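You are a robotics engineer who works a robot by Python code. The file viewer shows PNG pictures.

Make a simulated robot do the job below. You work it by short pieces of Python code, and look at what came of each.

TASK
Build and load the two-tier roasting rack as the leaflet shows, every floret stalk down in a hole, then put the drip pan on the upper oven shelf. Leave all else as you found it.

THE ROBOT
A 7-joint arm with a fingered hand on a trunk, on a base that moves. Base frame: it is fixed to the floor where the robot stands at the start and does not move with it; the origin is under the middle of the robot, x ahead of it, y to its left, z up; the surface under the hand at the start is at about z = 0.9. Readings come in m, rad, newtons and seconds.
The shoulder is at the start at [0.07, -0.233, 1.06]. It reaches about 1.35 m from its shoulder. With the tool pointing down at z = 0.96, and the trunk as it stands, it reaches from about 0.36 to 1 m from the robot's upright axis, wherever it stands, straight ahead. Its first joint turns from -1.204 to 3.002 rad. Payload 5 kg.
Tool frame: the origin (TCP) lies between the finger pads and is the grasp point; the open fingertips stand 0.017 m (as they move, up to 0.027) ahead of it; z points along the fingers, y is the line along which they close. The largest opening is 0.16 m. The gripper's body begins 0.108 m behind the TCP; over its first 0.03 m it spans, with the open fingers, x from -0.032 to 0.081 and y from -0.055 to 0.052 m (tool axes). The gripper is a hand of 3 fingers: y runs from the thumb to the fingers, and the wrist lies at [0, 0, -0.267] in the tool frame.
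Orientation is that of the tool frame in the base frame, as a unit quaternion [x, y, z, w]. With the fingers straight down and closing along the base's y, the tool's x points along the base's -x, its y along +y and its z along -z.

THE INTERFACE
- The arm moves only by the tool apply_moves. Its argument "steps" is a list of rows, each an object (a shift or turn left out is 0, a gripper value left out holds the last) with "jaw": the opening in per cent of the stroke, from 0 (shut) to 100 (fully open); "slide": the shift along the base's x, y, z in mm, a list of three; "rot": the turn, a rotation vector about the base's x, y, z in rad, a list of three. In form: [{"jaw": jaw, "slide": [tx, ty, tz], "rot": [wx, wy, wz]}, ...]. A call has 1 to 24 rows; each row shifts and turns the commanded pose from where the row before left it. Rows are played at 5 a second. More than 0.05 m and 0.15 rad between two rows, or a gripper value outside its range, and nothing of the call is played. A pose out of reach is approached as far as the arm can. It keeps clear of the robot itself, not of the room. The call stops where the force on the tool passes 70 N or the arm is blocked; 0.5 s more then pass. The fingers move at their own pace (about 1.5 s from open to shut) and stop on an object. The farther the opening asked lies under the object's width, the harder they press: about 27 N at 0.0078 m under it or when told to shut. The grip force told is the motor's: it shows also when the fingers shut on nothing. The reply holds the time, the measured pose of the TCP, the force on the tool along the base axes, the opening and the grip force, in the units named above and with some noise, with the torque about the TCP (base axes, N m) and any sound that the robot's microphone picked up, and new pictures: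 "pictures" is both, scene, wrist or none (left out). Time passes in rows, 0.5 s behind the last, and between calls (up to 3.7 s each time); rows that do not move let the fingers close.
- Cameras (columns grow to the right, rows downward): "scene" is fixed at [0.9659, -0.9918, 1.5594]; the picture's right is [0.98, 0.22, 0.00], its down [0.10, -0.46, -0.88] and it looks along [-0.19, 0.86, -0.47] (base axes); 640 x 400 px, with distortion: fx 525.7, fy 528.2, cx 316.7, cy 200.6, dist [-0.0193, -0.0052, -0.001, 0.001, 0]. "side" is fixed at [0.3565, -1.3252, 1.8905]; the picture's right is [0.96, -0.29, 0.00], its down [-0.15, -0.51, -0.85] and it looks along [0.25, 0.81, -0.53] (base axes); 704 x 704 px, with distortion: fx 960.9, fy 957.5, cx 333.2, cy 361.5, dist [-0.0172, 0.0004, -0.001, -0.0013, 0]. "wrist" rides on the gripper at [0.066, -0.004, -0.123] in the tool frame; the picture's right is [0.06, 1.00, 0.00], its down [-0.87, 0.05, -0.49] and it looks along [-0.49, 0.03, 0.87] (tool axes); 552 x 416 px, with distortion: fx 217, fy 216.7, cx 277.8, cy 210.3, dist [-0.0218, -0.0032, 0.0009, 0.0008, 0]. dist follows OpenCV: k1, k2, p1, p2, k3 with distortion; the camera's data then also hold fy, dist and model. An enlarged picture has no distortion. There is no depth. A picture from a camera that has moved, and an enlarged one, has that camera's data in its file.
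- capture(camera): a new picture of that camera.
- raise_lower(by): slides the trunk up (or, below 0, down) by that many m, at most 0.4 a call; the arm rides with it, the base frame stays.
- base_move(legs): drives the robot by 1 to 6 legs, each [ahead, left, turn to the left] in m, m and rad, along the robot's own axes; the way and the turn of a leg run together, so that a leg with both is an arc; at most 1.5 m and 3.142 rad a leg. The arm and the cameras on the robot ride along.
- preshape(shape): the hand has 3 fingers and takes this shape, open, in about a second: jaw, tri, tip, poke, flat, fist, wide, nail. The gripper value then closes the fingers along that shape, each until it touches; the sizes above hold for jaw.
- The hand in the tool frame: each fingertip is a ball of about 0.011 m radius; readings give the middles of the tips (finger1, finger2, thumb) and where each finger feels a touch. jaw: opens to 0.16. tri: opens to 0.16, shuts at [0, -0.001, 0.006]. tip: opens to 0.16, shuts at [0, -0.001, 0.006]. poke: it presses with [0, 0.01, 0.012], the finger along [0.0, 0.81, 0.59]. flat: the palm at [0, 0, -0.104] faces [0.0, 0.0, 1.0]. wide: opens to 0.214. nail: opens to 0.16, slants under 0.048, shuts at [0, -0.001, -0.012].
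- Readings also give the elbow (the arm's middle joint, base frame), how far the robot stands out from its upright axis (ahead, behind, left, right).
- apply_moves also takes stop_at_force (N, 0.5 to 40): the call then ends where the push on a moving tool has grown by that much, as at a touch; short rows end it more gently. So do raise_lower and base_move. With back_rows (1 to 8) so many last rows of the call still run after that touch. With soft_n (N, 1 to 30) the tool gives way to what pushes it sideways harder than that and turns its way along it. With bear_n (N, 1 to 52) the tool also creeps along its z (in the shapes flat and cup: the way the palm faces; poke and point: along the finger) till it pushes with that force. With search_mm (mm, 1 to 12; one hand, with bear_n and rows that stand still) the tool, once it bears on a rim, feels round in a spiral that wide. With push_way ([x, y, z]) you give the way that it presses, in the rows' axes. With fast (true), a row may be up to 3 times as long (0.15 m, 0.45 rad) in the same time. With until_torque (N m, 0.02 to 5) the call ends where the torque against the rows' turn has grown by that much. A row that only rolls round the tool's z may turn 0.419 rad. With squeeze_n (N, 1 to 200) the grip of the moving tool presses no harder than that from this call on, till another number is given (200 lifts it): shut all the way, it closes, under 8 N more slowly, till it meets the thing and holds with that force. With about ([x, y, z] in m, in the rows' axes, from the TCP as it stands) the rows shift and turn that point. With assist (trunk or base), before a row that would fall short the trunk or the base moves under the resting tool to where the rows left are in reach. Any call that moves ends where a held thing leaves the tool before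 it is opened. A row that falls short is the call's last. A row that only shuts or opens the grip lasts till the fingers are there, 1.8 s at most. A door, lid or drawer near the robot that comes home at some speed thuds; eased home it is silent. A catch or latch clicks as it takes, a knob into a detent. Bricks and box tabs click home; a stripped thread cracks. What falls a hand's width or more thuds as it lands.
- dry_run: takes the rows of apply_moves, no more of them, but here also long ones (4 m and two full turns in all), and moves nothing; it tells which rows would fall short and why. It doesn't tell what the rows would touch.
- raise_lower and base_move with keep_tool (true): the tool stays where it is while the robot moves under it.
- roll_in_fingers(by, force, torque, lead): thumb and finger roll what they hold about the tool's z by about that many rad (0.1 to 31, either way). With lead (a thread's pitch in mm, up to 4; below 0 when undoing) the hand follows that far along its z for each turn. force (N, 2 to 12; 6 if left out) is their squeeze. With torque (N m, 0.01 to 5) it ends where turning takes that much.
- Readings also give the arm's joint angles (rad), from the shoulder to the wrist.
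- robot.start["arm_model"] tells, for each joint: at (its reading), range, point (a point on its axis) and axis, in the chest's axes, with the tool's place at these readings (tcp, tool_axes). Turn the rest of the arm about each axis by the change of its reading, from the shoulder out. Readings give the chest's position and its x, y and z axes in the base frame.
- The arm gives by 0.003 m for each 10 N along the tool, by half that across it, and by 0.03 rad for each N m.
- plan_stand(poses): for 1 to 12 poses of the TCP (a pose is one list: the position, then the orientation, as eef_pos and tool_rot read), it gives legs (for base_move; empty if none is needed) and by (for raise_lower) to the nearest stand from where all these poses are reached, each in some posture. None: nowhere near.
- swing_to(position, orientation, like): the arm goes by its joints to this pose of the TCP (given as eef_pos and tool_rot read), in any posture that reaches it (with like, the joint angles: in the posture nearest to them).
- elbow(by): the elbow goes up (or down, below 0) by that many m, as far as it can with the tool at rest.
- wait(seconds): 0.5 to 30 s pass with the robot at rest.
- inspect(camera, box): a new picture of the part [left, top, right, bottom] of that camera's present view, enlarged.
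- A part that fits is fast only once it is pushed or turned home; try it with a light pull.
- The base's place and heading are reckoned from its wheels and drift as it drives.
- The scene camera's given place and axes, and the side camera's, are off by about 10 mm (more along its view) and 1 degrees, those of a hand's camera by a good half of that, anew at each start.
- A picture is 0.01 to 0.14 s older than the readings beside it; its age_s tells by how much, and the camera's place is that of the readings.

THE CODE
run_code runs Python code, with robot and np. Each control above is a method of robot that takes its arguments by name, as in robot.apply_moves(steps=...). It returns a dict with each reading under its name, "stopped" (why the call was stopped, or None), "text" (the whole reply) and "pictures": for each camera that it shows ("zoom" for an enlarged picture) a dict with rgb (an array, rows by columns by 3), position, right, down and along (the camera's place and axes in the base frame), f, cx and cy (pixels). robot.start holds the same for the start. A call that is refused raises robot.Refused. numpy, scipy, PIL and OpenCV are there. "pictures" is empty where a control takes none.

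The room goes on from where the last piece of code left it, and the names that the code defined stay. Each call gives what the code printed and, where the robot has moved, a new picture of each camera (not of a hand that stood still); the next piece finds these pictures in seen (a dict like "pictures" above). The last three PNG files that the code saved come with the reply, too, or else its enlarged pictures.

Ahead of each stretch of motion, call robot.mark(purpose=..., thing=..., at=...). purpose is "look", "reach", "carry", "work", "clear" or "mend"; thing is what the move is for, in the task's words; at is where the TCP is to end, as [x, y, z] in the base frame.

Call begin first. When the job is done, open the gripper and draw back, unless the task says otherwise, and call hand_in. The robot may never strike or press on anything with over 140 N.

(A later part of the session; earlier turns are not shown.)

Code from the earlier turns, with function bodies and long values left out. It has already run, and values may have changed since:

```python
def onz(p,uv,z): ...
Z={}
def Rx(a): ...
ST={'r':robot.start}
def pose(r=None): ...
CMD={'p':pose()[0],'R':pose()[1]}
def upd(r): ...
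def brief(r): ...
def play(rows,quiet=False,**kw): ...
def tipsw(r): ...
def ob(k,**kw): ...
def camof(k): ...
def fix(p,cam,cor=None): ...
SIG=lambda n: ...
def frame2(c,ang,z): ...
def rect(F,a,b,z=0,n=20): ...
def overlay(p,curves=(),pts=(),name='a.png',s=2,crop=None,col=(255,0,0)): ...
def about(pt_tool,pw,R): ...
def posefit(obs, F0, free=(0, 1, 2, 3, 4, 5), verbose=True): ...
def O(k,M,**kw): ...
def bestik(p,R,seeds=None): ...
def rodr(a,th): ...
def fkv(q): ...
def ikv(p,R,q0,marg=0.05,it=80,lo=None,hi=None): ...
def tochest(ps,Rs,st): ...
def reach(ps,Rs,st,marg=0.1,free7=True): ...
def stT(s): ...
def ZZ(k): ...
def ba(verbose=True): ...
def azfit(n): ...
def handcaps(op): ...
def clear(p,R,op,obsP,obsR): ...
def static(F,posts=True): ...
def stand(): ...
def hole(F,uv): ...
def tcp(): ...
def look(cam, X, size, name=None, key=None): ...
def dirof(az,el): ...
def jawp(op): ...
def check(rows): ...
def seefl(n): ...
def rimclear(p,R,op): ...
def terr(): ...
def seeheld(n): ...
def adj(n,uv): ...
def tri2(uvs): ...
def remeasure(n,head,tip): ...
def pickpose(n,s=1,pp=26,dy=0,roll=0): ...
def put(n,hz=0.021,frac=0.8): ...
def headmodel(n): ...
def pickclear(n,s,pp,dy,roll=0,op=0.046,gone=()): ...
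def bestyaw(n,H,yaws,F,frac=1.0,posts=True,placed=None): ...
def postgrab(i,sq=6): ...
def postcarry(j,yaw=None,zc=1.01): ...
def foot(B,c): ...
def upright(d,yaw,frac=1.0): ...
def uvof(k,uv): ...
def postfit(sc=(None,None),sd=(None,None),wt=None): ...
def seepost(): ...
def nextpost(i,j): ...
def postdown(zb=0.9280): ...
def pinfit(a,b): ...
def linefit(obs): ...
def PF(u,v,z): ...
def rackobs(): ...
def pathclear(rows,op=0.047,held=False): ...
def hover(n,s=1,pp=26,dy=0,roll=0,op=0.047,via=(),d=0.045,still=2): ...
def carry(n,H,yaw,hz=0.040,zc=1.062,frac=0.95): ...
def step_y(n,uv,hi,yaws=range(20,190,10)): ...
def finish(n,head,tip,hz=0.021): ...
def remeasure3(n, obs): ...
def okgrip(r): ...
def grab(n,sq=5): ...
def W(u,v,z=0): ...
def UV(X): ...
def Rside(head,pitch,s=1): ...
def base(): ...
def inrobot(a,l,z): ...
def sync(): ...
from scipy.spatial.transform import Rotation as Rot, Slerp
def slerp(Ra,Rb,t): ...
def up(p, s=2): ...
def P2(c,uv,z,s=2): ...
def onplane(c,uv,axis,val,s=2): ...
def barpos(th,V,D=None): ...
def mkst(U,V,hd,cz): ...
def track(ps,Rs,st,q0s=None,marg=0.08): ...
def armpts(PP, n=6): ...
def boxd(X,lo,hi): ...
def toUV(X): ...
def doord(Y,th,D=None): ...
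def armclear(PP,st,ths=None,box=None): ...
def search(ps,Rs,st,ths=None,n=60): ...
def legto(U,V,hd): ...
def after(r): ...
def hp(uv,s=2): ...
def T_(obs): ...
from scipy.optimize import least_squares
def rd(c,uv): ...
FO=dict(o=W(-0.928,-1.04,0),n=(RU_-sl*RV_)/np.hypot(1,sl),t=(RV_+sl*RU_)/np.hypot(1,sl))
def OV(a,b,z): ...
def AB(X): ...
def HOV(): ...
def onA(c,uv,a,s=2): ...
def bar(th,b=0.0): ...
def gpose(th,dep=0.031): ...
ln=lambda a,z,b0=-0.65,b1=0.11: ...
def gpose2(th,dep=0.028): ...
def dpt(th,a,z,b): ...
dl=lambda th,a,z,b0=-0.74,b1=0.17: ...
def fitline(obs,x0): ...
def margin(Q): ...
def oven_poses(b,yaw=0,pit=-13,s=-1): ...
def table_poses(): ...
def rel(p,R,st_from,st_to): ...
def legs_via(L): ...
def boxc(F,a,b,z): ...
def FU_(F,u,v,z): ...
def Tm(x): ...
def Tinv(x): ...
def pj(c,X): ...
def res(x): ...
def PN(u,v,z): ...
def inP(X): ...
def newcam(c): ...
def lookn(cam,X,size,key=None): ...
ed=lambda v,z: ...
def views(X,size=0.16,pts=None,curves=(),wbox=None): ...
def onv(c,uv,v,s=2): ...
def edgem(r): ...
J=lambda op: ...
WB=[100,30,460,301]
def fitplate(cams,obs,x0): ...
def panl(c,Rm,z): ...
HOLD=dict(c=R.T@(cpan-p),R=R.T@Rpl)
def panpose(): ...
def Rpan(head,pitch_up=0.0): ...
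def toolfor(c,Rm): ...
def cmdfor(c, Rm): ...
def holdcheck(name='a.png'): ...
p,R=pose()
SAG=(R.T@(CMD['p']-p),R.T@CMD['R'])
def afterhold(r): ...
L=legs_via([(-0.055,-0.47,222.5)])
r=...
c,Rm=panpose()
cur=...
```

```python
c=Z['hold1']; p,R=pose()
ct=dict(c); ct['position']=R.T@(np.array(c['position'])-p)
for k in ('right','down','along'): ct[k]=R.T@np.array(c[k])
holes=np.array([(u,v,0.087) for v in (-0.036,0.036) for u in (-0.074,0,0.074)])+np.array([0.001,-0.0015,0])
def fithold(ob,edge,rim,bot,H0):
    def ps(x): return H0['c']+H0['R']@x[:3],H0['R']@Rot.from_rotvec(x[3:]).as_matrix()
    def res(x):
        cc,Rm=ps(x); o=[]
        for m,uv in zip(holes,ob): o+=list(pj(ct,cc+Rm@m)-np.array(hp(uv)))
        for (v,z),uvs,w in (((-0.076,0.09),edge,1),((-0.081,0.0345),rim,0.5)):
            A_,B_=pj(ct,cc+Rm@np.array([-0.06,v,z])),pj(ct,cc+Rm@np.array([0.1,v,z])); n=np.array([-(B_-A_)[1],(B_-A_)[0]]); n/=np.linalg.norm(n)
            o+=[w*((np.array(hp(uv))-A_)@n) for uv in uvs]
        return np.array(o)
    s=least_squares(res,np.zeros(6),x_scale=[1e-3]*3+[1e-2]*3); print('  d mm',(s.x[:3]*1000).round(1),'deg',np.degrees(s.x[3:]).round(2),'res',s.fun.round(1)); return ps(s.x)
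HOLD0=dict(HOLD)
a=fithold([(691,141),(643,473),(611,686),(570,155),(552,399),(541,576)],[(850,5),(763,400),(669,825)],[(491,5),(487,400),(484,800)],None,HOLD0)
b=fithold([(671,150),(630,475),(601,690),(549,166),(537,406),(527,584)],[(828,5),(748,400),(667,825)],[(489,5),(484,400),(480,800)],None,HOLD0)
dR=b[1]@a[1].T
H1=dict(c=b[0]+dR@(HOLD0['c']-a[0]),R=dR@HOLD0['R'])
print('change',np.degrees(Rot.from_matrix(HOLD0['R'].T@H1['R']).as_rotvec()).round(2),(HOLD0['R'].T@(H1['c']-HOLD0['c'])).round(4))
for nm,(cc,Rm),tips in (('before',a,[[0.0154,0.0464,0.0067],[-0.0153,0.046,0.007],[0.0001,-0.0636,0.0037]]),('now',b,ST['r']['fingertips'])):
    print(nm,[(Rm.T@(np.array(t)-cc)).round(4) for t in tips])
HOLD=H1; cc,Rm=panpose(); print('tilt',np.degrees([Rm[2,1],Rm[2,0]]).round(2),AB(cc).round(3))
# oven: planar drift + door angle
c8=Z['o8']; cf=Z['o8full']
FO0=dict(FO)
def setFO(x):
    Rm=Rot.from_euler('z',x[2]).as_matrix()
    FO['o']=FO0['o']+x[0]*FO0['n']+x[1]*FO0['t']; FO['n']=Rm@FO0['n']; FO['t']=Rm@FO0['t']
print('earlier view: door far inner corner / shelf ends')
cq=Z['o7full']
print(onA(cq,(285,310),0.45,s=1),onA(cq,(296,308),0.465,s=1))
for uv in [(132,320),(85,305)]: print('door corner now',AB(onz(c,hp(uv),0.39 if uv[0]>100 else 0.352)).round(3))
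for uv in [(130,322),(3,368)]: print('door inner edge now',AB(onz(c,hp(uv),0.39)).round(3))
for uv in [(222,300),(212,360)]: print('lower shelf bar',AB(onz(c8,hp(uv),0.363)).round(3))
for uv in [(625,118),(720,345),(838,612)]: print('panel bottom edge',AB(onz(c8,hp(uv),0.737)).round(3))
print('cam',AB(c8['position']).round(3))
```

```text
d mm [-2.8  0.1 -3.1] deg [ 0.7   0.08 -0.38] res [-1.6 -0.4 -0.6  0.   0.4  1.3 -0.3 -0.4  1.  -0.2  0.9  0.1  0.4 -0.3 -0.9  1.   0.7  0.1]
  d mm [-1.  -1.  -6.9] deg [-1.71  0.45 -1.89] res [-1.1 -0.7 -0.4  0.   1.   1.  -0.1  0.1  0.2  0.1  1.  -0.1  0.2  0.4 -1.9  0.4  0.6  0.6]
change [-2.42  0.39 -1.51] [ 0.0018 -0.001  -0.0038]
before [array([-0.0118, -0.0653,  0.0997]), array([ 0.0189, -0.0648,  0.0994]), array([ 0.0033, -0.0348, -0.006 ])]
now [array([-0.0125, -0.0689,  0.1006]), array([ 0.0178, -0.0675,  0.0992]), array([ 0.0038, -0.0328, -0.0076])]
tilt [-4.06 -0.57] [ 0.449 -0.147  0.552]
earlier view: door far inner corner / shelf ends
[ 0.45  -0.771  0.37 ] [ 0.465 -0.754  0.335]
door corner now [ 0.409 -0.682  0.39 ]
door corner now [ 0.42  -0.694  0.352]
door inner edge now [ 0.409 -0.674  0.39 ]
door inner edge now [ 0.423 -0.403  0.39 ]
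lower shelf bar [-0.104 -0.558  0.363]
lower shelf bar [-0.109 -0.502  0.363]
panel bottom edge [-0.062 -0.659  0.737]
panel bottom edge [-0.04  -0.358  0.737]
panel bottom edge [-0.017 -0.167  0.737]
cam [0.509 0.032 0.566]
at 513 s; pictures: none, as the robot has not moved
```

```python
setFO([-0.015,0.035,-0.055])
p,R=pose(); CMD['p']=p+R@SAG[0]; CMD['R']=R@SAG[1]
c0,Rm0=panpose(); h0=np.degrees(np.arctan2(Rm0[1,1],Rm0[0,1]))%360; pit0=np.degrees(np.arcsin(Rm0[2,1])); rol0=np.degrees(np.arcsin(Rm0[2,0]))
def Rpan2(head,pit,rol=0): return Rpan(head,pit)@Rot.from_euler('y',-rol,degrees=True).as_matrix()
def rows_for(poses,jaw=0):
    # poses: wanted pan poses; rows are increments from the present measured pan pose
    c,Rm=panpose(); p,R=toolfor(c,Rm); rows=[]
    for cc,RR in poses:
        p2,R2=toolfor(cc,RR); rows.append({'jaw':jaw,'slide':list(map(float,(p2-p)*1000)),'rot':list(map(float,Rot.from_matrix(R2@R.T).as_rotvec()))}); p,R=p2,R2
    return rows
ez=lambda t:(1-np.cos(np.pi*np.clip(t,0,1)))/2
cE=OV(0.19,-0.23,0.565); cM=OV(0.38,-0.23,0.60); N=24; poses=[]
for i in range(1,N+1):
    s_=ez(i/N); k=ez(i/7)
    cc=(1-s_)**2*c0+2*s_*(1-s_)*cM+s_**2*cE; cc[2]=c0[2]+(0.585-c0[2])*k+(0.565-0.585)*ez((i-14)/10)
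    poses.append((cc,Rpan2(h0+(HOV()-h0)*s_,pit0+(3.5-pit0)*k,rol0*(1-k))))
rows=rows_for(poses); ok=check(rows); print(ok,h0,HOV(),max(np.linalg.norm(x['rot']) for x in rows),max(np.linalg.norm(x['slide']) for x in rows))
x,y,th=ST['r']['robot x, y, heading']; stn=(x,y,np.degrees(th),ST['r']['chest position'][2]-1.0588)
ps_,Rs_=zip(*[toolfor(*q) for q in poses[::3]+[poses[-1]]]); Q,E,PP=track(list(ps_),list(Rs_),stn)
X,rad=armpts(PP); Y=np.stack([(X-FO['o'])@FO['n']-0.928,(X-FO['o'])@FO['t']-1.04,X[...,2]],-1); dd=(doord(Y,70,dict(hu=-0.953,hz=0.2))-rad).min(-1)[:,0]; print('door clearance',dd.round(3),E.max())
if ok and dd.min()>0.03:
    r=play(rows); holdcheck(); cc,Rm=panpose(); print(AB(cc).round(3),AB(r['elbow']).round(2))
    Z['o9full']=fix(robot.capture(camera='wrist')['pictures']['wrist'],'wrist'); Z['hold2']=fix(robot.inspect(camera='wrist',box=WB)['pictures']['zoom'],'wrist'); up(Z['hold2']).save('a.png')
    Z['o9']=fix(robot.inspect(camera='wrist',box=[0,0,276,208])['pictures']['zoom'],'wrist')
    cur=[ln(-0.059,0.501,-0.5,0.05),ln(-0.06,0.363,-0.5,0.05),ln(-0.04,0.67,-0.5,0.05),ln(0,0.737,-0.5,0.17)]
    overlay(Z['o9full'],curves=cur,name='b.png',s=2); overlay(Z['o9'],curves=cur,name='c.png',s=2)
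```

```text
True 213.10624764546554 119.68260224138083 0.10641475516645349 18.312736657587582
door clearance [0.087 0.076 0.075 0.1   0.115 0.109 0.087 0.069 0.065] 1.561232176056891e-15
t 521.2 p [-1.4268 -0.0587  0.6105] err mm [ 0.8  1.3 -8.4] rot [-1.81 -1.61 -0.21] F [-0.1, -0.6, -24.7] M [-1.41, -0.82, -0.01] open 0.0828 grip 26.7 stop None
    touch: [[0.0149, 0.0385, 0.0042], [-0.0146, 0.0377, 0.0041], [0.0009, -0.0582, 0.0055]] | joint angles: [0.389, 0.009, 0.504, 1.374, 1.178, 0.552, -0.236] | joints allow a turn about the tool's z of: [2.967, -2.793]
tips [[0.0154, 0.0464, 0.0067], [-0.0154, 0.0455, 0.0077], [-0.0013, -0.0675, 0.0029]] touch [[0.0149, 0.0385, 0.0042], [-0.0146, 0.0377, 0.0041], [0.0009, -0.0582, 0.0055]] M in pan axes [-1.63 -0.01  0.  ] tilt (far side up, +u end up) [3.68 0.39]
[ 0.19  -0.231  0.563] [0.69 0.21 0.49]
at 524 s; pictures: scene, wrist, side, a.png, b.png, c.png
```

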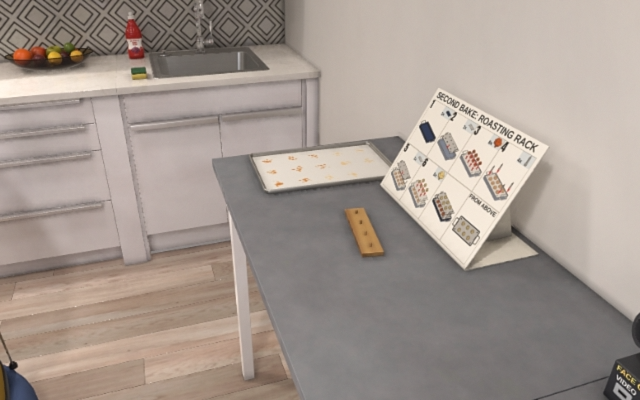

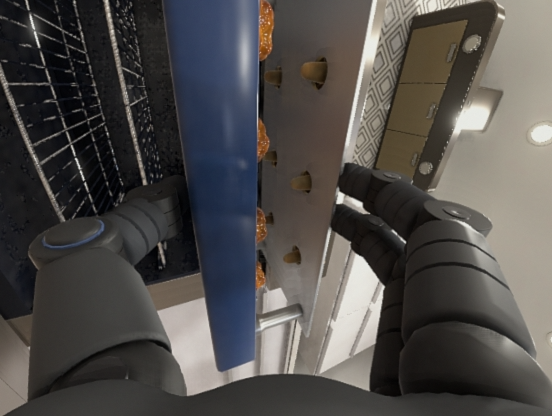

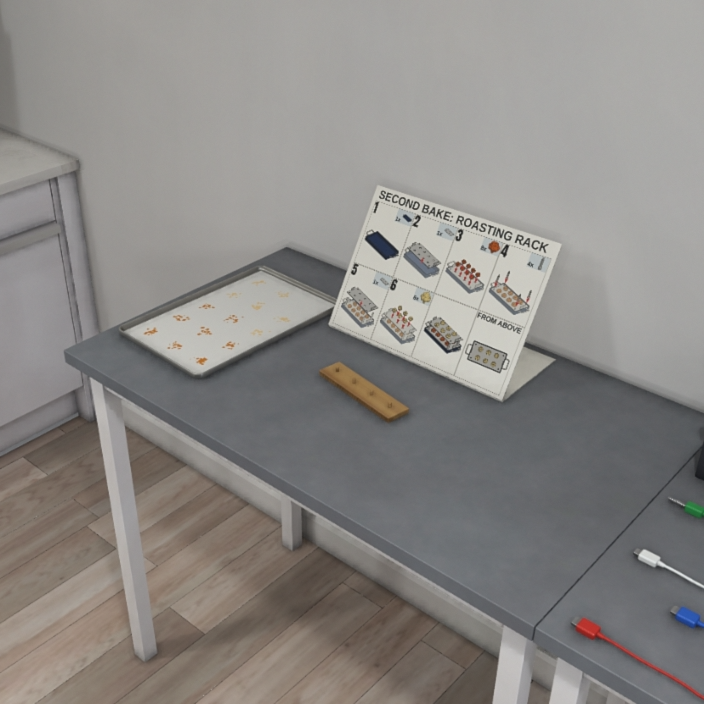

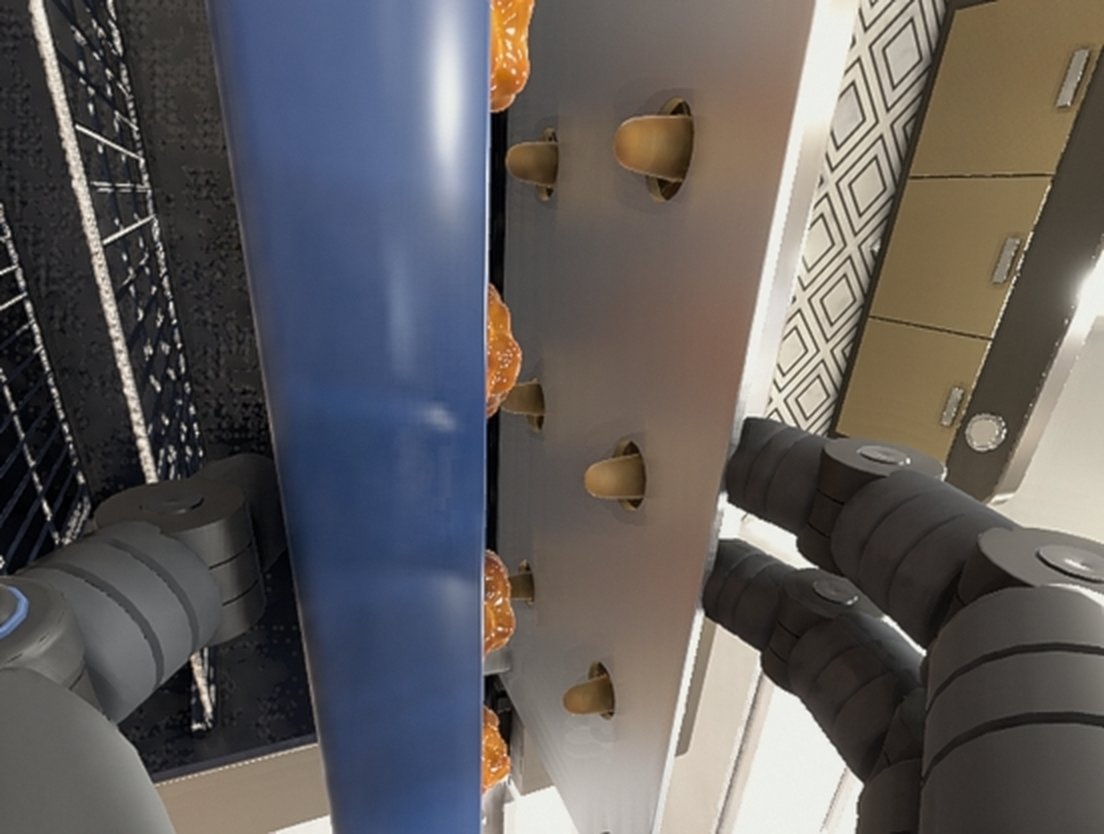

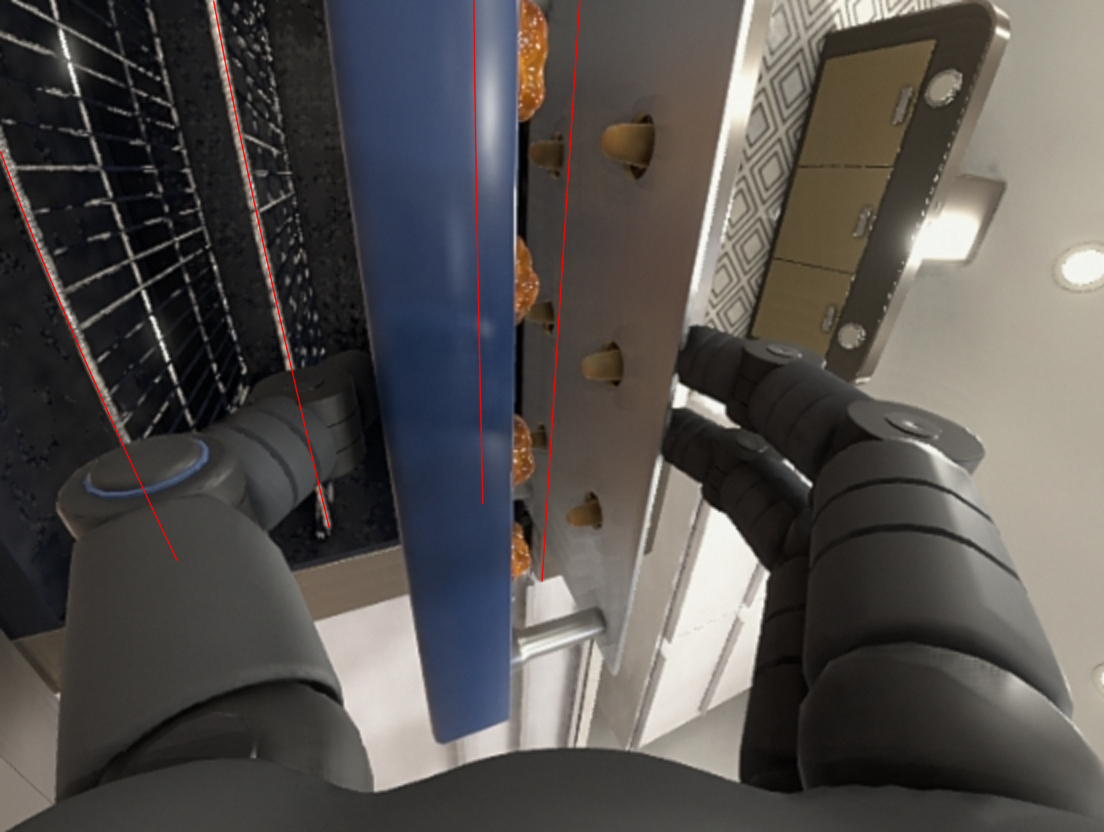

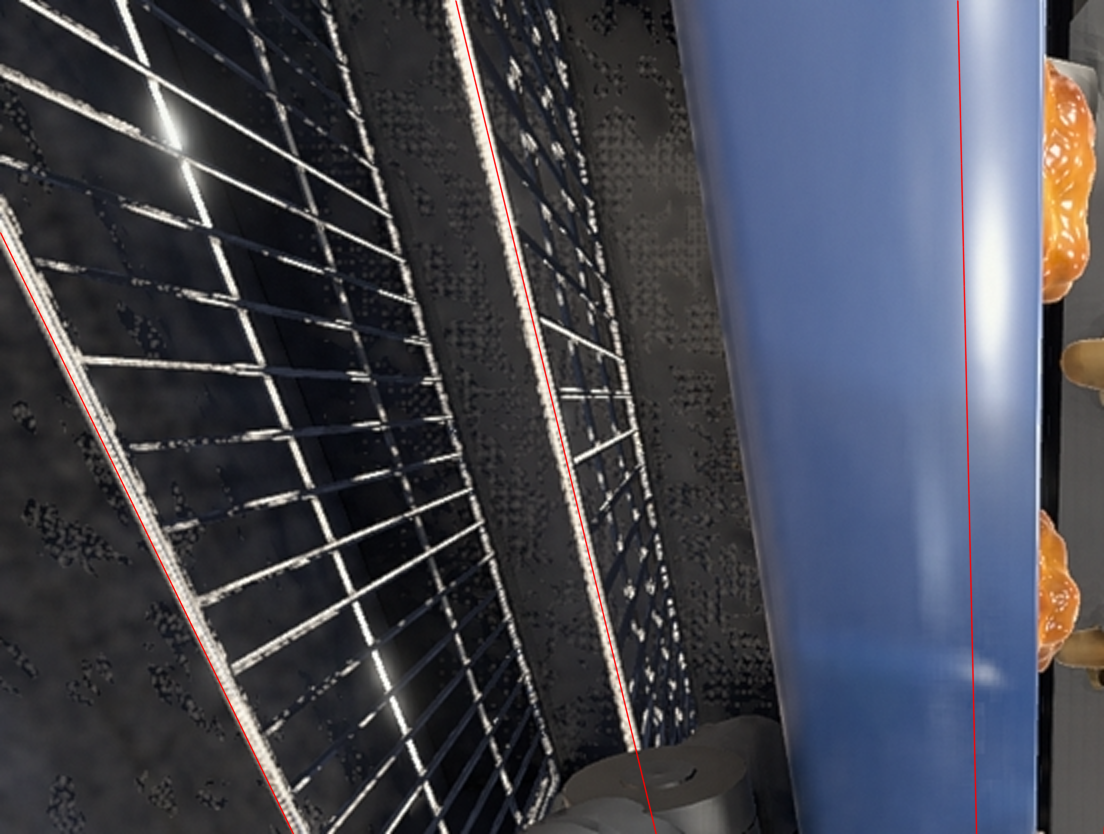

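```python
c9=Z['o9']; ch=Z['hold2']; FO1=dict(FO)
def setFO(x,F=None):
    F=F or FO1; Rm=Rot.from_euler('z',x[2]).as_matrix(); piv=F['o']-0.23*F['t']
    FO['n']=Rm@F['n']; FO['t']=Rm@F['t']; FO['o']=piv+x[0]*F['n']+x[1]*F['t']+0.23*FO['t']
def linres(c,A_,B_,uvs):
    A_,B_=pj(c,A_),pj(c,B_); n=np.array([-(B_-A_)[1],(B_-A_)[0]]); n/=np.linalg.norm(n); return [(np.array(hp(uv))-A_)@n for uv in uvs]
def res(x):
    setFO([x[0],0,x[1]]); o=[]
    o+=linres(c9,OV(-0.059,-0.4,0.501+x[2]),OV(-0.059,0,0.501+x[2]),[(453,5),(538,380),(628,740)])
    o+=linres(ch,OV(-0.059,-0.4,0.501+x[2]),OV(-0.059,0,0.501+x[2]),[(38,5),(103,290),(205,715)])
    o+=linres(c9,OV(-0.06,-0.4,0.363+x[2]),OV(-0.06,0,0.363+x[2]),[(3,210),(150,520),(300,830)])
    for (a_,b_) in [((85,358),(440,382)),((203,603),(470,491)),((0,2),(390,215))]:
        A_=onz(c9,hp(a_),0.363+x[2]); o+=[0.7*k for k in linres(c9,A_,A_-0.4*FO['n'],[b_])]
    return np.array(o)
s=least_squares(res,[0,0,0],x_scale=[1e-3,1e-2,1e-3]); print(s.x.round(4),np.degrees(s.x[1]),s.fun.round(1)); res(s.x); ZS=0.501+s.x[2]
print('bar end',onA(ch,(205,722),-0.059),'jamb',onA(ch,(155,782),-0.04),onA(ch,(315,742),-0.04))
print('back bar upper',AB(onz(c9,hp((620,370)),ZS)).round(3),'lower',AB(onz(c9,hp((440,382)),ZS-0.138)).round(3))
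print('bar thickness',onA(c9,(529,380),-0.059),onA(c9,(548,380),-0.059))
cc,Rm=panpose(); print('pan',AB(cc).round(4),'yaw rel',np.degrees(np.arctan2(Rm[1,1],Rm[0,1]))-HOV(),'cam',AB(c9['position']).round(3))
p,R=pose(); print('thumb',AB(p+R@np.array(ST['r']['fingertips'][2])).round(4))
```

```text
[-0.015   0.0103 -0.0036] 0.5909956863207856 [-1.5  1.7  0.7 -1.8  0.5  1.4 -1.2  0.6  1.   0.6  0.3 -2.8]
bar end [-0.059  0.069  0.494] jamb [-0.04   0.099  0.456] [-0.04  0.1   0.57]
back bar upper [-0.56  -0.31   0.497] lower [-0.562 -0.29   0.359]
bar thickness [-0.059 -0.295  0.493] [-0.059 -0.295  0.5  ]
pan [ 0.2053 -0.2329  0.5634] yaw rel -0.5075401847297343 cam [ 0.383 -0.293  0.553]
thumb [ 0.2372 -0.2324  0.5503]
at 524 s; pictures: none, as the robot has not moved
```

```python
ZT=0.5045
c0,Rm0=panpose(); A0=AB(c0); h0=np.degrees(np.arctan2(Rm0[1,1],Rm0[0,1]))%360; pit0=np.degrees(np.arcsin(Rm0[2,1])); rol0=np.degrees(np.arcsin(Rm0[2,0]))
N=24; poses=[]
for i in range(1,N+1):
    s_=ez(i/N); a_=A0[0]+(-0.055-A0[0])*s_; k=ez((A0[0]-a_)/0.15)
    poses.append((OV(a_,A0[1],A0[2]+(ZT+0.0135-A0[2])*k),Rpan2(h0+(HOV()-h0)*k,pit0+(1.5-pit0)*k,rol0*(1-k))))
rows=rows_for(poses); ok=check(rows)
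def doorclear(ps_,Rs_,th=70):
    x,y,t_=ST['r']['robot x, y, heading']; stn=(x,y,np.degrees(t_),ST['r']['chest position'][2]-1.0588)
    Q,E,PP=track(list(ps_),list(Rs_),stn,marg=0.02)
    X,rad=armpts(PP,n=12); Y=np.stack([(X-FO['o'])@FO['n']-0.928,(X-FO['o'])@FO['t']-1.04,X[...,2]],-1); D=(doord(Y,th,dict(hu=-0.953,hz=0.2))-rad)[:,0]
    return D.min(-1),D.argmin(-1),Q[:,0],E.max()
ps_,Rs_=zip(*[toolfor(*q) for q in poses[::3]+[poses[-1]]]); dd,ii,Q,E=doorclear(ps_,Rs_); print(ok,dd.round(3),ii,E,Q[-1].round(2))
for cc,RR in poses[::2]:
    top=AB(cc+RR@np.array([0,0.057,0.118])); print('far wall a',AB(cc+RR@np.array([0,0.081,0]))[[0,2]].round(3),'top',top[[0,2]].round(3))
```

```text
True [0.067 0.061 0.048 0.042 0.03  0.039 0.05  0.058 0.06 ] [25 25 25 25 23 22 20 19 19] 1.2981548200592949e-15 [ 0.48  0.3   0.72  0.95  1.    0.52 -0.01]
far wall a [0.123 0.569] top [0.155 0.685]
far wall a [0.115 0.568] top [0.146 0.684]
far wall a [0.098 0.565] top [0.129 0.681]
far wall a [0.073 0.556] top [0.104 0.673]
far wall a [0.044 0.542] top [0.073 0.659]
far wall a [0.011 0.527] top [0.039 0.644]
far wall a [-0.023  0.52 ] top [0.004 0.637]
far wall a [-0.056  0.52 ] top [-0.029  0.637]
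far wall a [-0.085  0.52 ] top [-0.058  0.637]
far wall a [-0.109  0.52 ] top [-0.082  0.637]
far wall a [-0.126  0.52 ] top [-0.099  0.637]
far wall a [-0.135  0.52 ] top [-0.108  0.637]
at 527 s; pictures: scene, wrist, side
```

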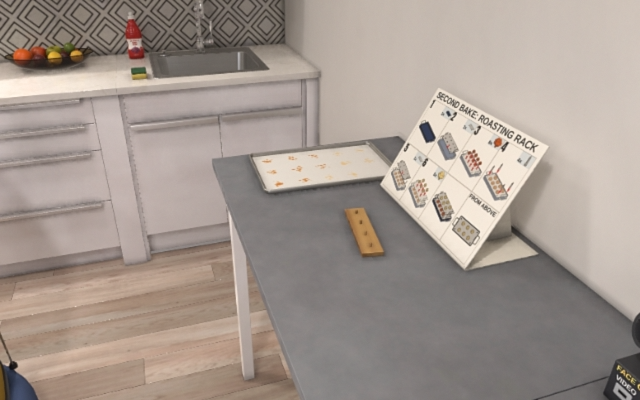

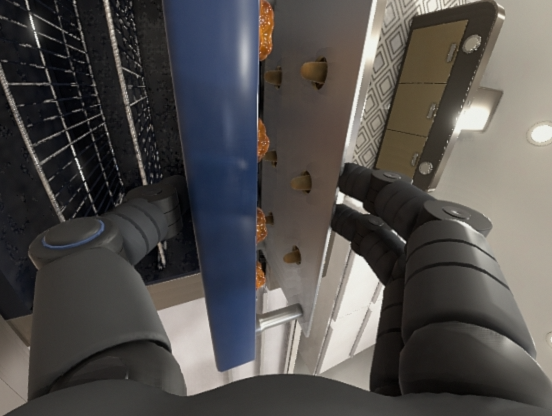

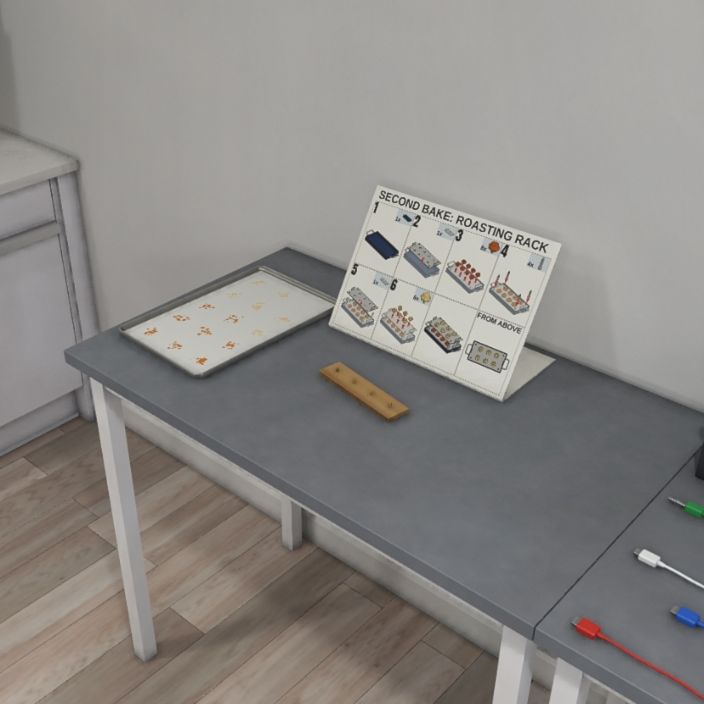

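```python
N=20; poses=[]
for i in range(1,N+1):
    s_=ez(i/N); a_=A0[0]+(0.045-A0[0])*s_; k=ez((A0[0]-a_)/(A0[0]-0.045))
    poses.append((OV(a_,A0[1],A0[2]+(ZT+0.0135-A0[2])*k),Rpan2(h0+(HOV()-h0)*k,pit0+(1.8-pit0)*k,rol0*(1-k))))
rows=rows_for(poses); assert check(rows)
r=play(rows+[{'jaw':0}])
def ovenview(box=[100,30,460,301]):
    cc,Rm=panpose(); p,R=pose()
    print('pan',AB(cc).round(4),'tilt',np.degrees([Rm[2,1],Rm[2,0]]).round(2),'yaw rel',round((np.degrees(np.arctan2(Rm[1,1],Rm[0,1]))-HOV()),2),'thumb',AB(p+R@np.array(ST['r']['fingertips'][2])).round(4),'elbow',AB(ST['r']['elbow']).round(2))
    cw=fix(robot.inspect(camera='wrist',box=box)['pictures']['zoom'],'wrist')
    overlay(cw,curves=[ln(-0.059,ZS,-0.45,0.07),ln(-0.56,ZS,-0.6,0.07)],name='a.png',s=2); print('cam',AB(cw['position']).round(4)); return cw
c10=ovenview()
```

```text
t 533.2 p [-1.5063  0.0812  0.5674] err mm [ 2.1  1.  -8.1] rot [-2.   -1.32 -0.05] F [-0.2, 1.7, -24.5] M [-1.38, -0.82, 0.0] open 0.0828 grip 27.1 stop None
    touch: [[0.0145, 0.0389, 0.0037], [-0.0147, 0.0377, 0.004], [-0.0001, -0.0593, 0.0064]] | joint angles: [0.424, 0.168, 0.658, 1.161, 1.061, 0.503, -0.087] | joints allow a turn about the tool's z of: [4.712, -3.142]
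pan [ 0.046  -0.2324  0.5183] tilt [ 1.78 -0.38] yaw rel 0.11 thumb [ 0.0783 -0.2317  0.5062] elbow [0.63 0.17 0.51]
cam [ 0.224  -0.2928  0.5157]
at 534 s; pictures: scene, wrist, side, a.png
```

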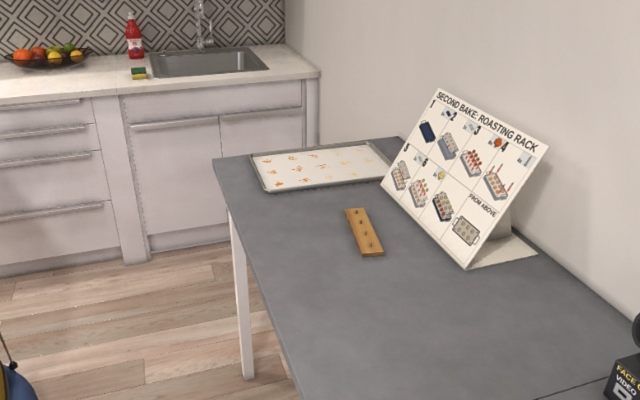

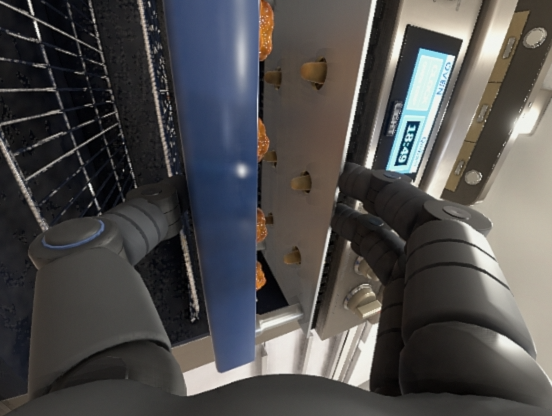

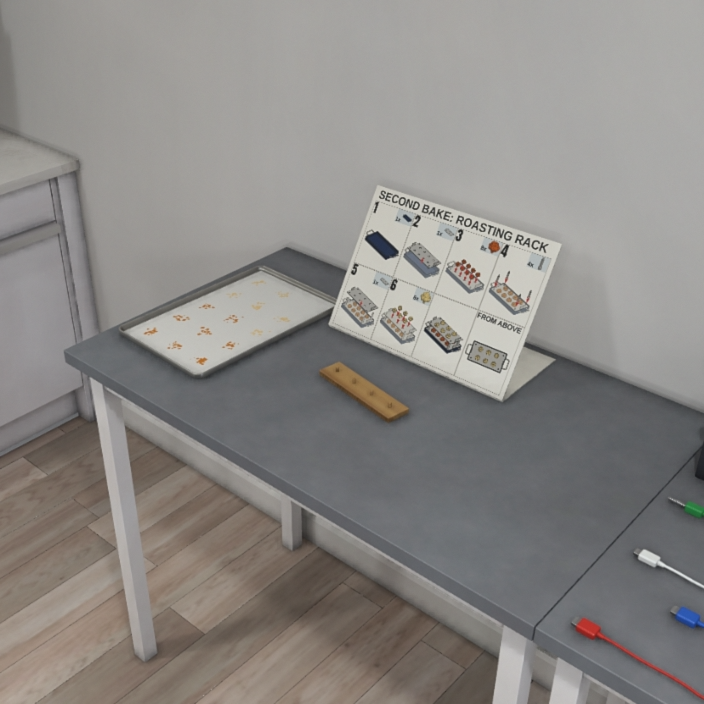

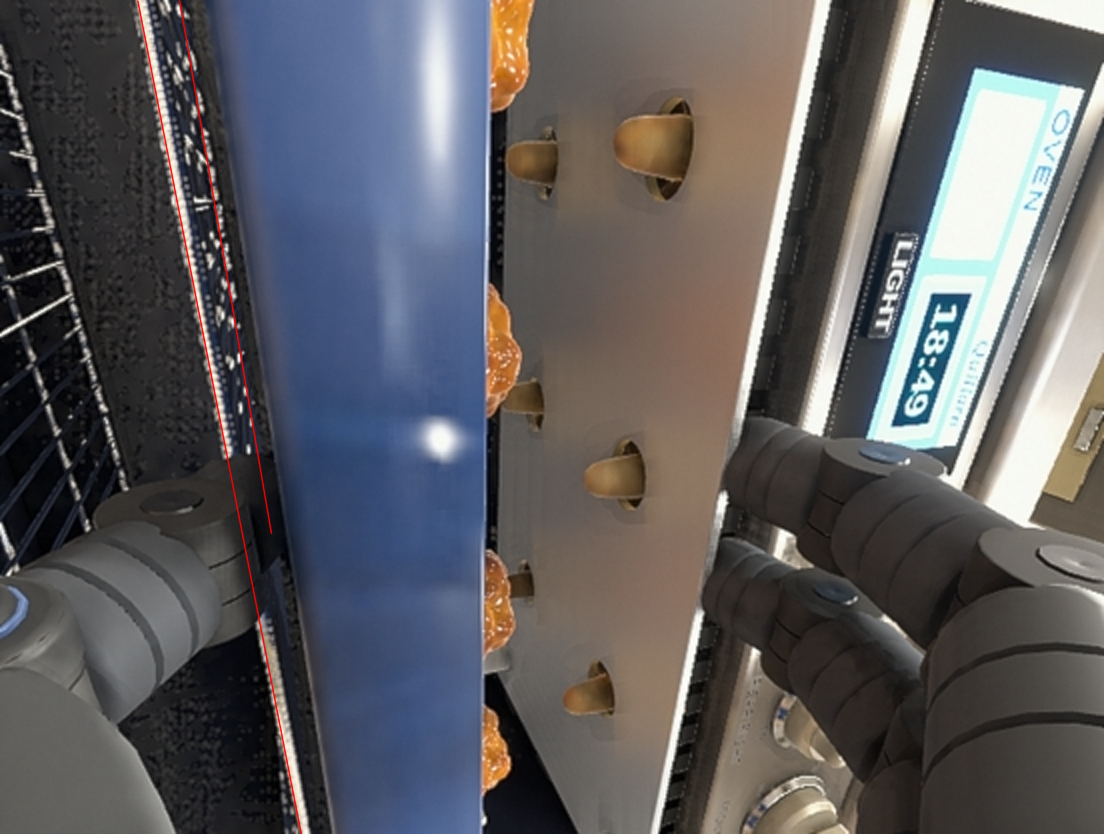

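```python
def smooth_to(cT,RT,N):
    c0,Rm0=panpose(); return rows_for([(c0+(cT-c0)*ez(i/N),slerp(Rm0,RT,ez(i/N))) for i in range(1,N+1)])
rows=smooth_to(OV(-0.055,A0[1],ZT+0.012),Rpan2(HOV(),1.3,0.0),16); assert check(rows)
r=play(rows+[{'jaw':0}]*2)
c11=ovenview()
Z['o11']=fix(robot.inspect(camera='wrist',box=[110,120,250,226])['pictures']['zoom'],'wrist'); overlay(Z['o11'],curves=[ln(-0.059,ZS,-0.45,0.07)],name='b.png',s=2)
Z['o11full']=fix(robot.capture(camera='wrist')['pictures']['wrist'],'wrist'); overlay(Z['o11full'],curves=[ln(-0.059,ZS,-0.33,0.07),ln(-0.06,ZS-0.138,-0.3,0.07)],name='c.png',s=2)
```

```text
t 539.8 p [-1.5597  0.1671  0.5666] err mm [ 0.6 -0.2 -7.7] rot [-1.77 -1.38  0.19] F [-0.7, 1.4, -25.2] M [-1.38, -0.83, -0.02] open 0.0828 grip 27.5 stop None
    mean force: [0.03, 0.39, -25.18] | touch: [[0.015, 0.0391, 0.003], [-0.0144, 0.038, 0.0031], [-0.0004, -0.0586, 0.0058]] | joint angles: [0.463, 0.291, 0.724, 1.005, 0.988, 0.501, -0.033] | joints allow a turn about the tool's z of: [4.712, -3.316]
pan [-0.0549 -0.2349  0.5171] tilt [1.47 0.16] yaw rel 0.26 thumb [-0.0225 -0.234   0.5052] elbow [0.56 0.15 0.54]
cam [ 0.1231 -0.2932  0.5133]
at 542 s; pictures: scene, wrist, side, a.png, b.png, c.png
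```

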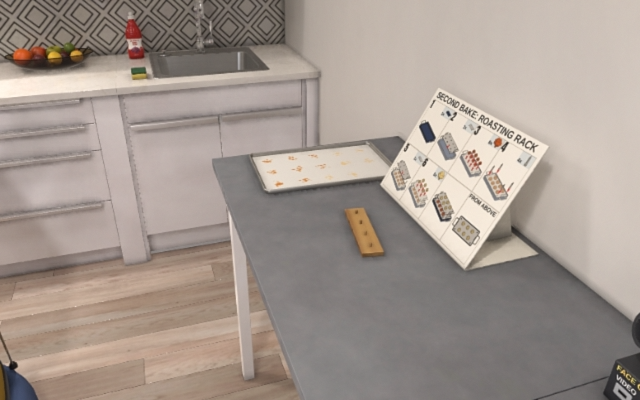

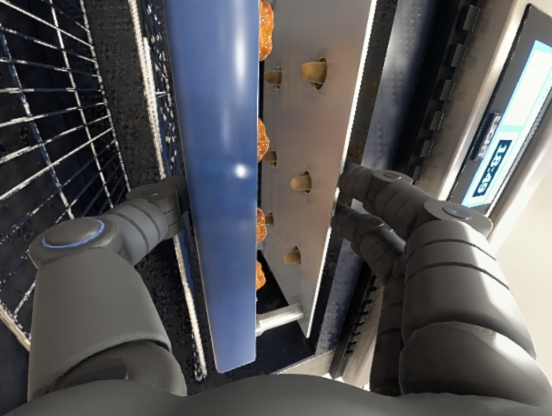

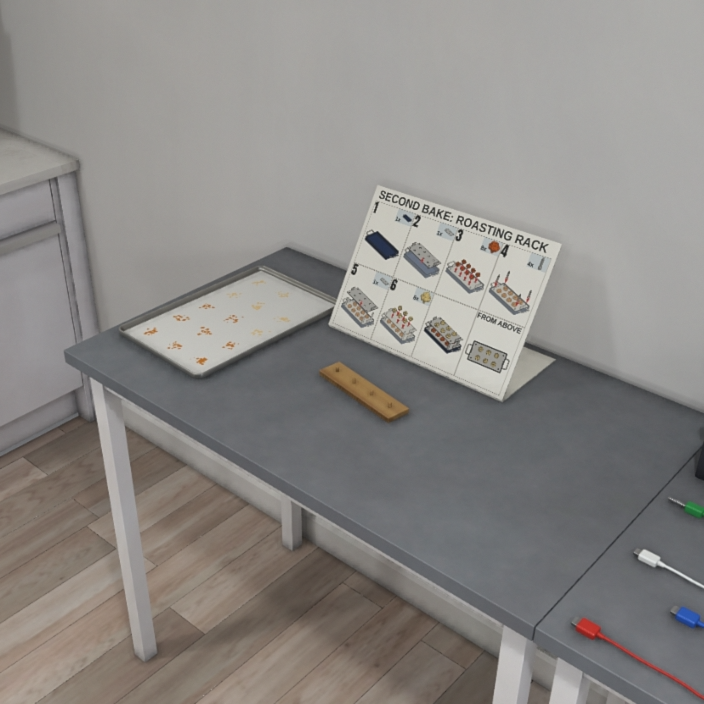

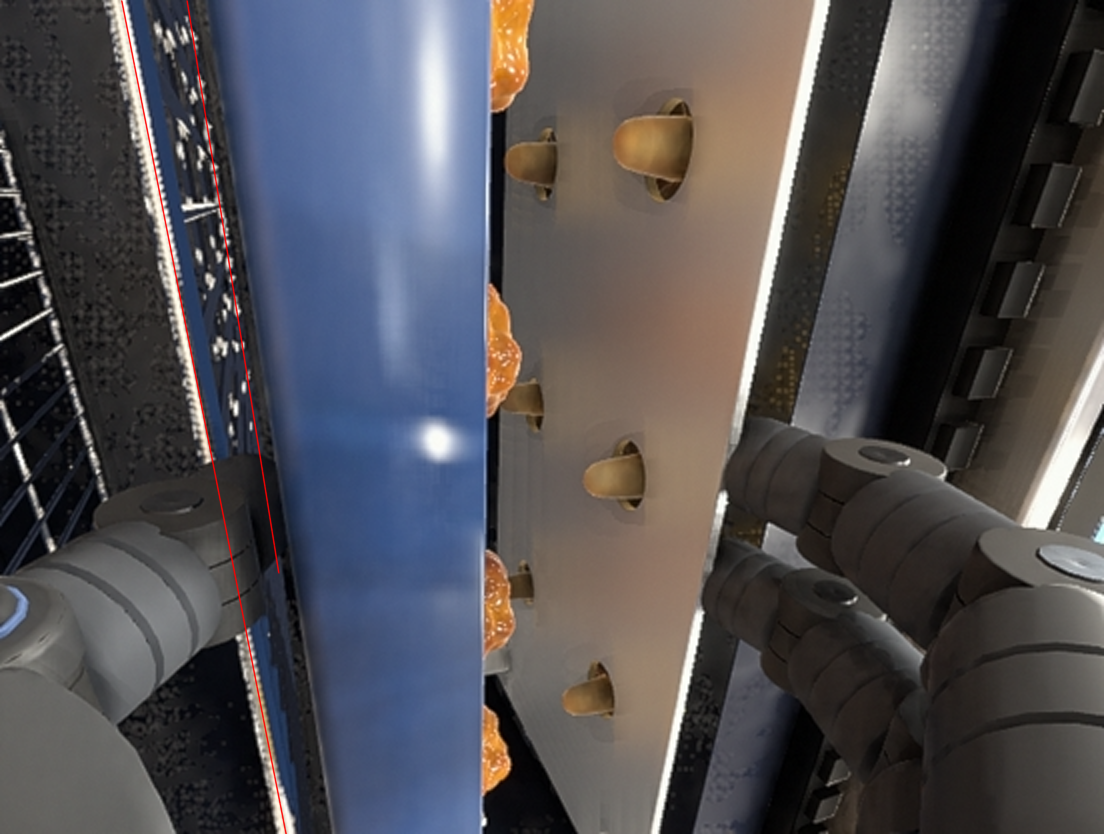

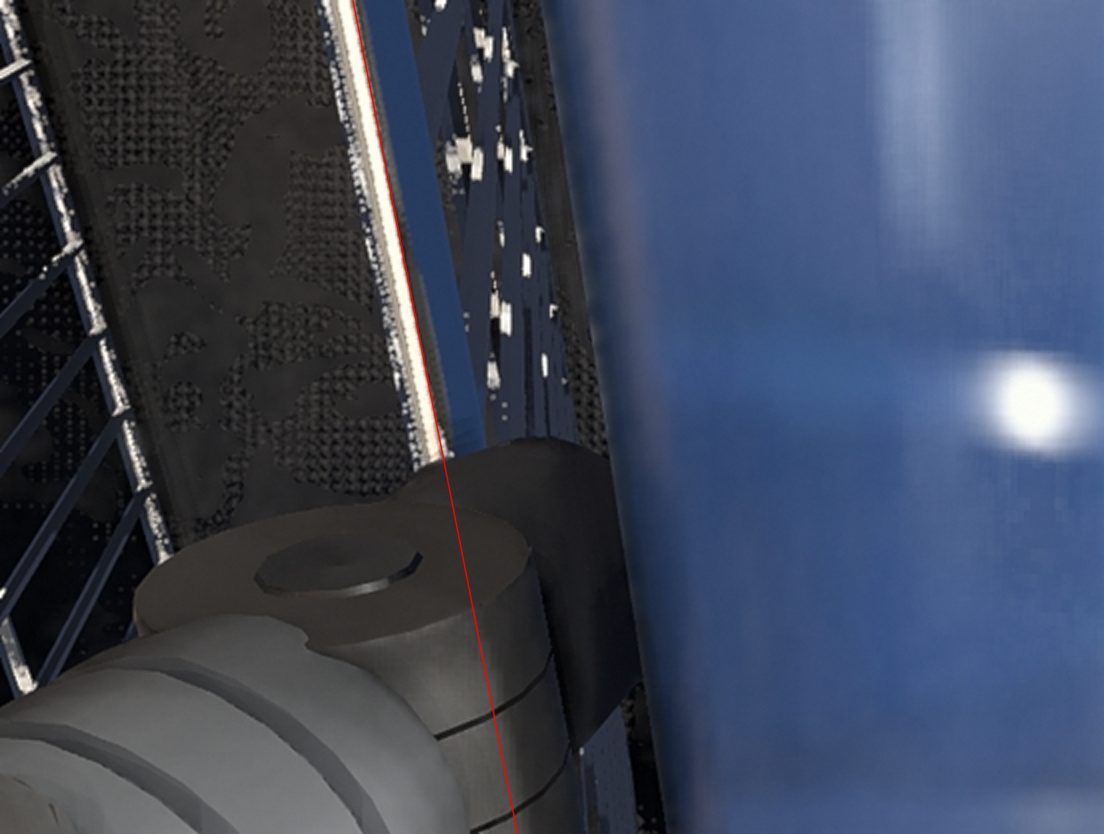

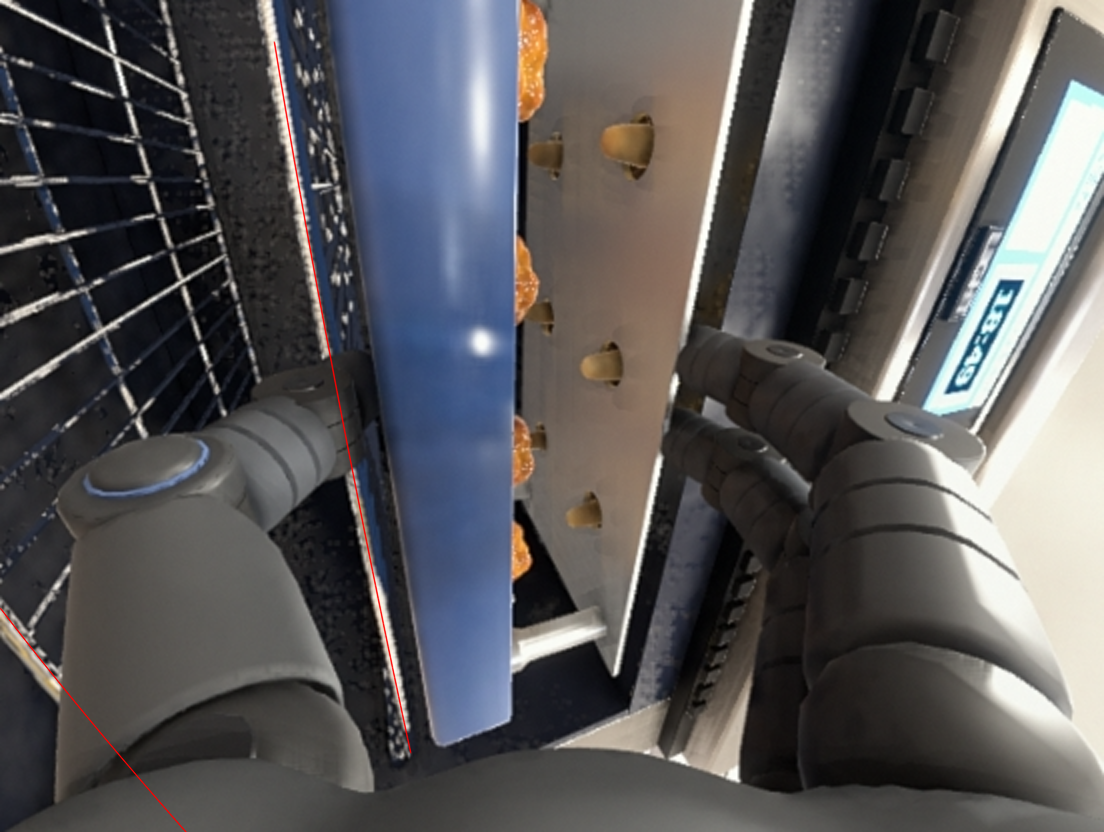

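```python
ZT=0.5065
cc,Rm=panpose()
rows=smooth_to(OV(-0.072,AB(cc)[1],ZT+0.003),Rpan2(HOV(),0.6,0.0),9)
r=play(rows+[{'jaw':0}]*2)
def shelfm(r,edge=-0.057):
    F=np.array(r['mean force']); Mo=np.array(r['moment']); t_=AB(r['eef_pos']); Fi=-(F@FO['n']); Mu=Mo@FO['t']
    p,R=pose(); tips=[AB(p+R@np.array(t)).round(4) for t in r['fingertips']]
    print('F in/side/up',round(Fi,2),round(F@FO['t'],2),F[2],'M',round(Mu,2),round(Mo@FO['n'],2),'tcp',t_.round(4),'hand moment about the edge (+ = tipping)',round(-((edge-t_[0])*F[2]-(t_[2]-ZT)*Fi+Mu),3),'\n  tips',r['fingertips'],tips)
shelfm(r)
if abs(np.array(r['mean force'])@FO['n'])<3:
    r=play([{'jaw':0,'slide':[0,0,-1.5],'rot':list(-FO['t']*np.radians(0.15))}]*6+[{'jaw':0}]*3); shelfm(r)
c12=ovenview()
```

```text
t 546.6 p [-1.5691  0.1819  0.5607] err mm [ 0.4 -0.8 -6.8] rot [-2.22 -1.46  0.19] F [0.1, 0.1, -24.9] M [-1.35, -0.81, 0.02] open 0.0828 grip 26.8 stop None
    mean force: [0.19, 0.47, -24.89] | touch: [[0.0153, 0.0387, 0.0038], [-0.0147, 0.0387, 0.0037], [0.0003, -0.059, 0.0058]] | joint angles: [0.478, 0.311, 0.744, 0.969, 0.976, 0.494, -0.021] | joints allow a turn about the tool's z of: [4.887, -3.316]
F in/side/up 0.31 0.4 -24.89 M -1.57 0.02 tcp [-0.0118 -0.2356  0.5607] hand moment about the edge (+ = tipping) 0.465 
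  tips [[0.0154, 0.0464, 0.0067], [-0.0154, 0.0455, 0.0077], [-0.0013, -0.0675, 0.0029]] [array([-0.0011, -0.2509,  0.6064]), array([-0.0031, -0.2202,  0.606 ]), array([-0.0386, -0.2348,  0.4987])]
t 548.7 p [-1.569   0.183   0.5533] err mm [ 0.5  0.3 -5.2] rot [-1.28 -0.99 -0.06] F [-2.0, -0.5, -14.7] M [-1.04, -0.48, 0.07] open 0.084 grip 26.7 stop None
    mean force: [-2.58, -0.76, -15.77] | touch: [[0.0159, 0.039, 0.0039], [-0.0156, 0.0395, 0.0045], [0.0003, -0.058, 0.0063]] | joint angles: [0.489, 0.312, 0.754, 0.937, 0.979, 0.518, -0.009] | joints allow a turn about the tool's z of: [4.712, -3.316]
F in/side/up 0.64 -2.61 -15.77 M -1.14 -0.11 tcp [-0.0127 -0.235   0.5533] hand moment about the edge (+ = tipping) 0.471 
  tips [[0.0149, 0.0475, 0.0069], [-0.0144, 0.0467, 0.0076], [-0.0001, -0.0666, 0.0029]] [array([-0.0017, -0.2499,  0.6   ]), array([-0.0032, -0.2206,  0.5997]), array([-0.0393, -0.2352,  0.4922])]
pan [-0.0723 -0.2346  0.5026] tilt [ 0.32 -0.06] yaw rel -0.27 thumb [-0.0393 -0.2352  0.4922] elbow [0.55 0.13 0.55]
cam [ 0.1046 -0.2951  0.5026]
at 549 s; pictures: scene, wrist, side, a.png
```

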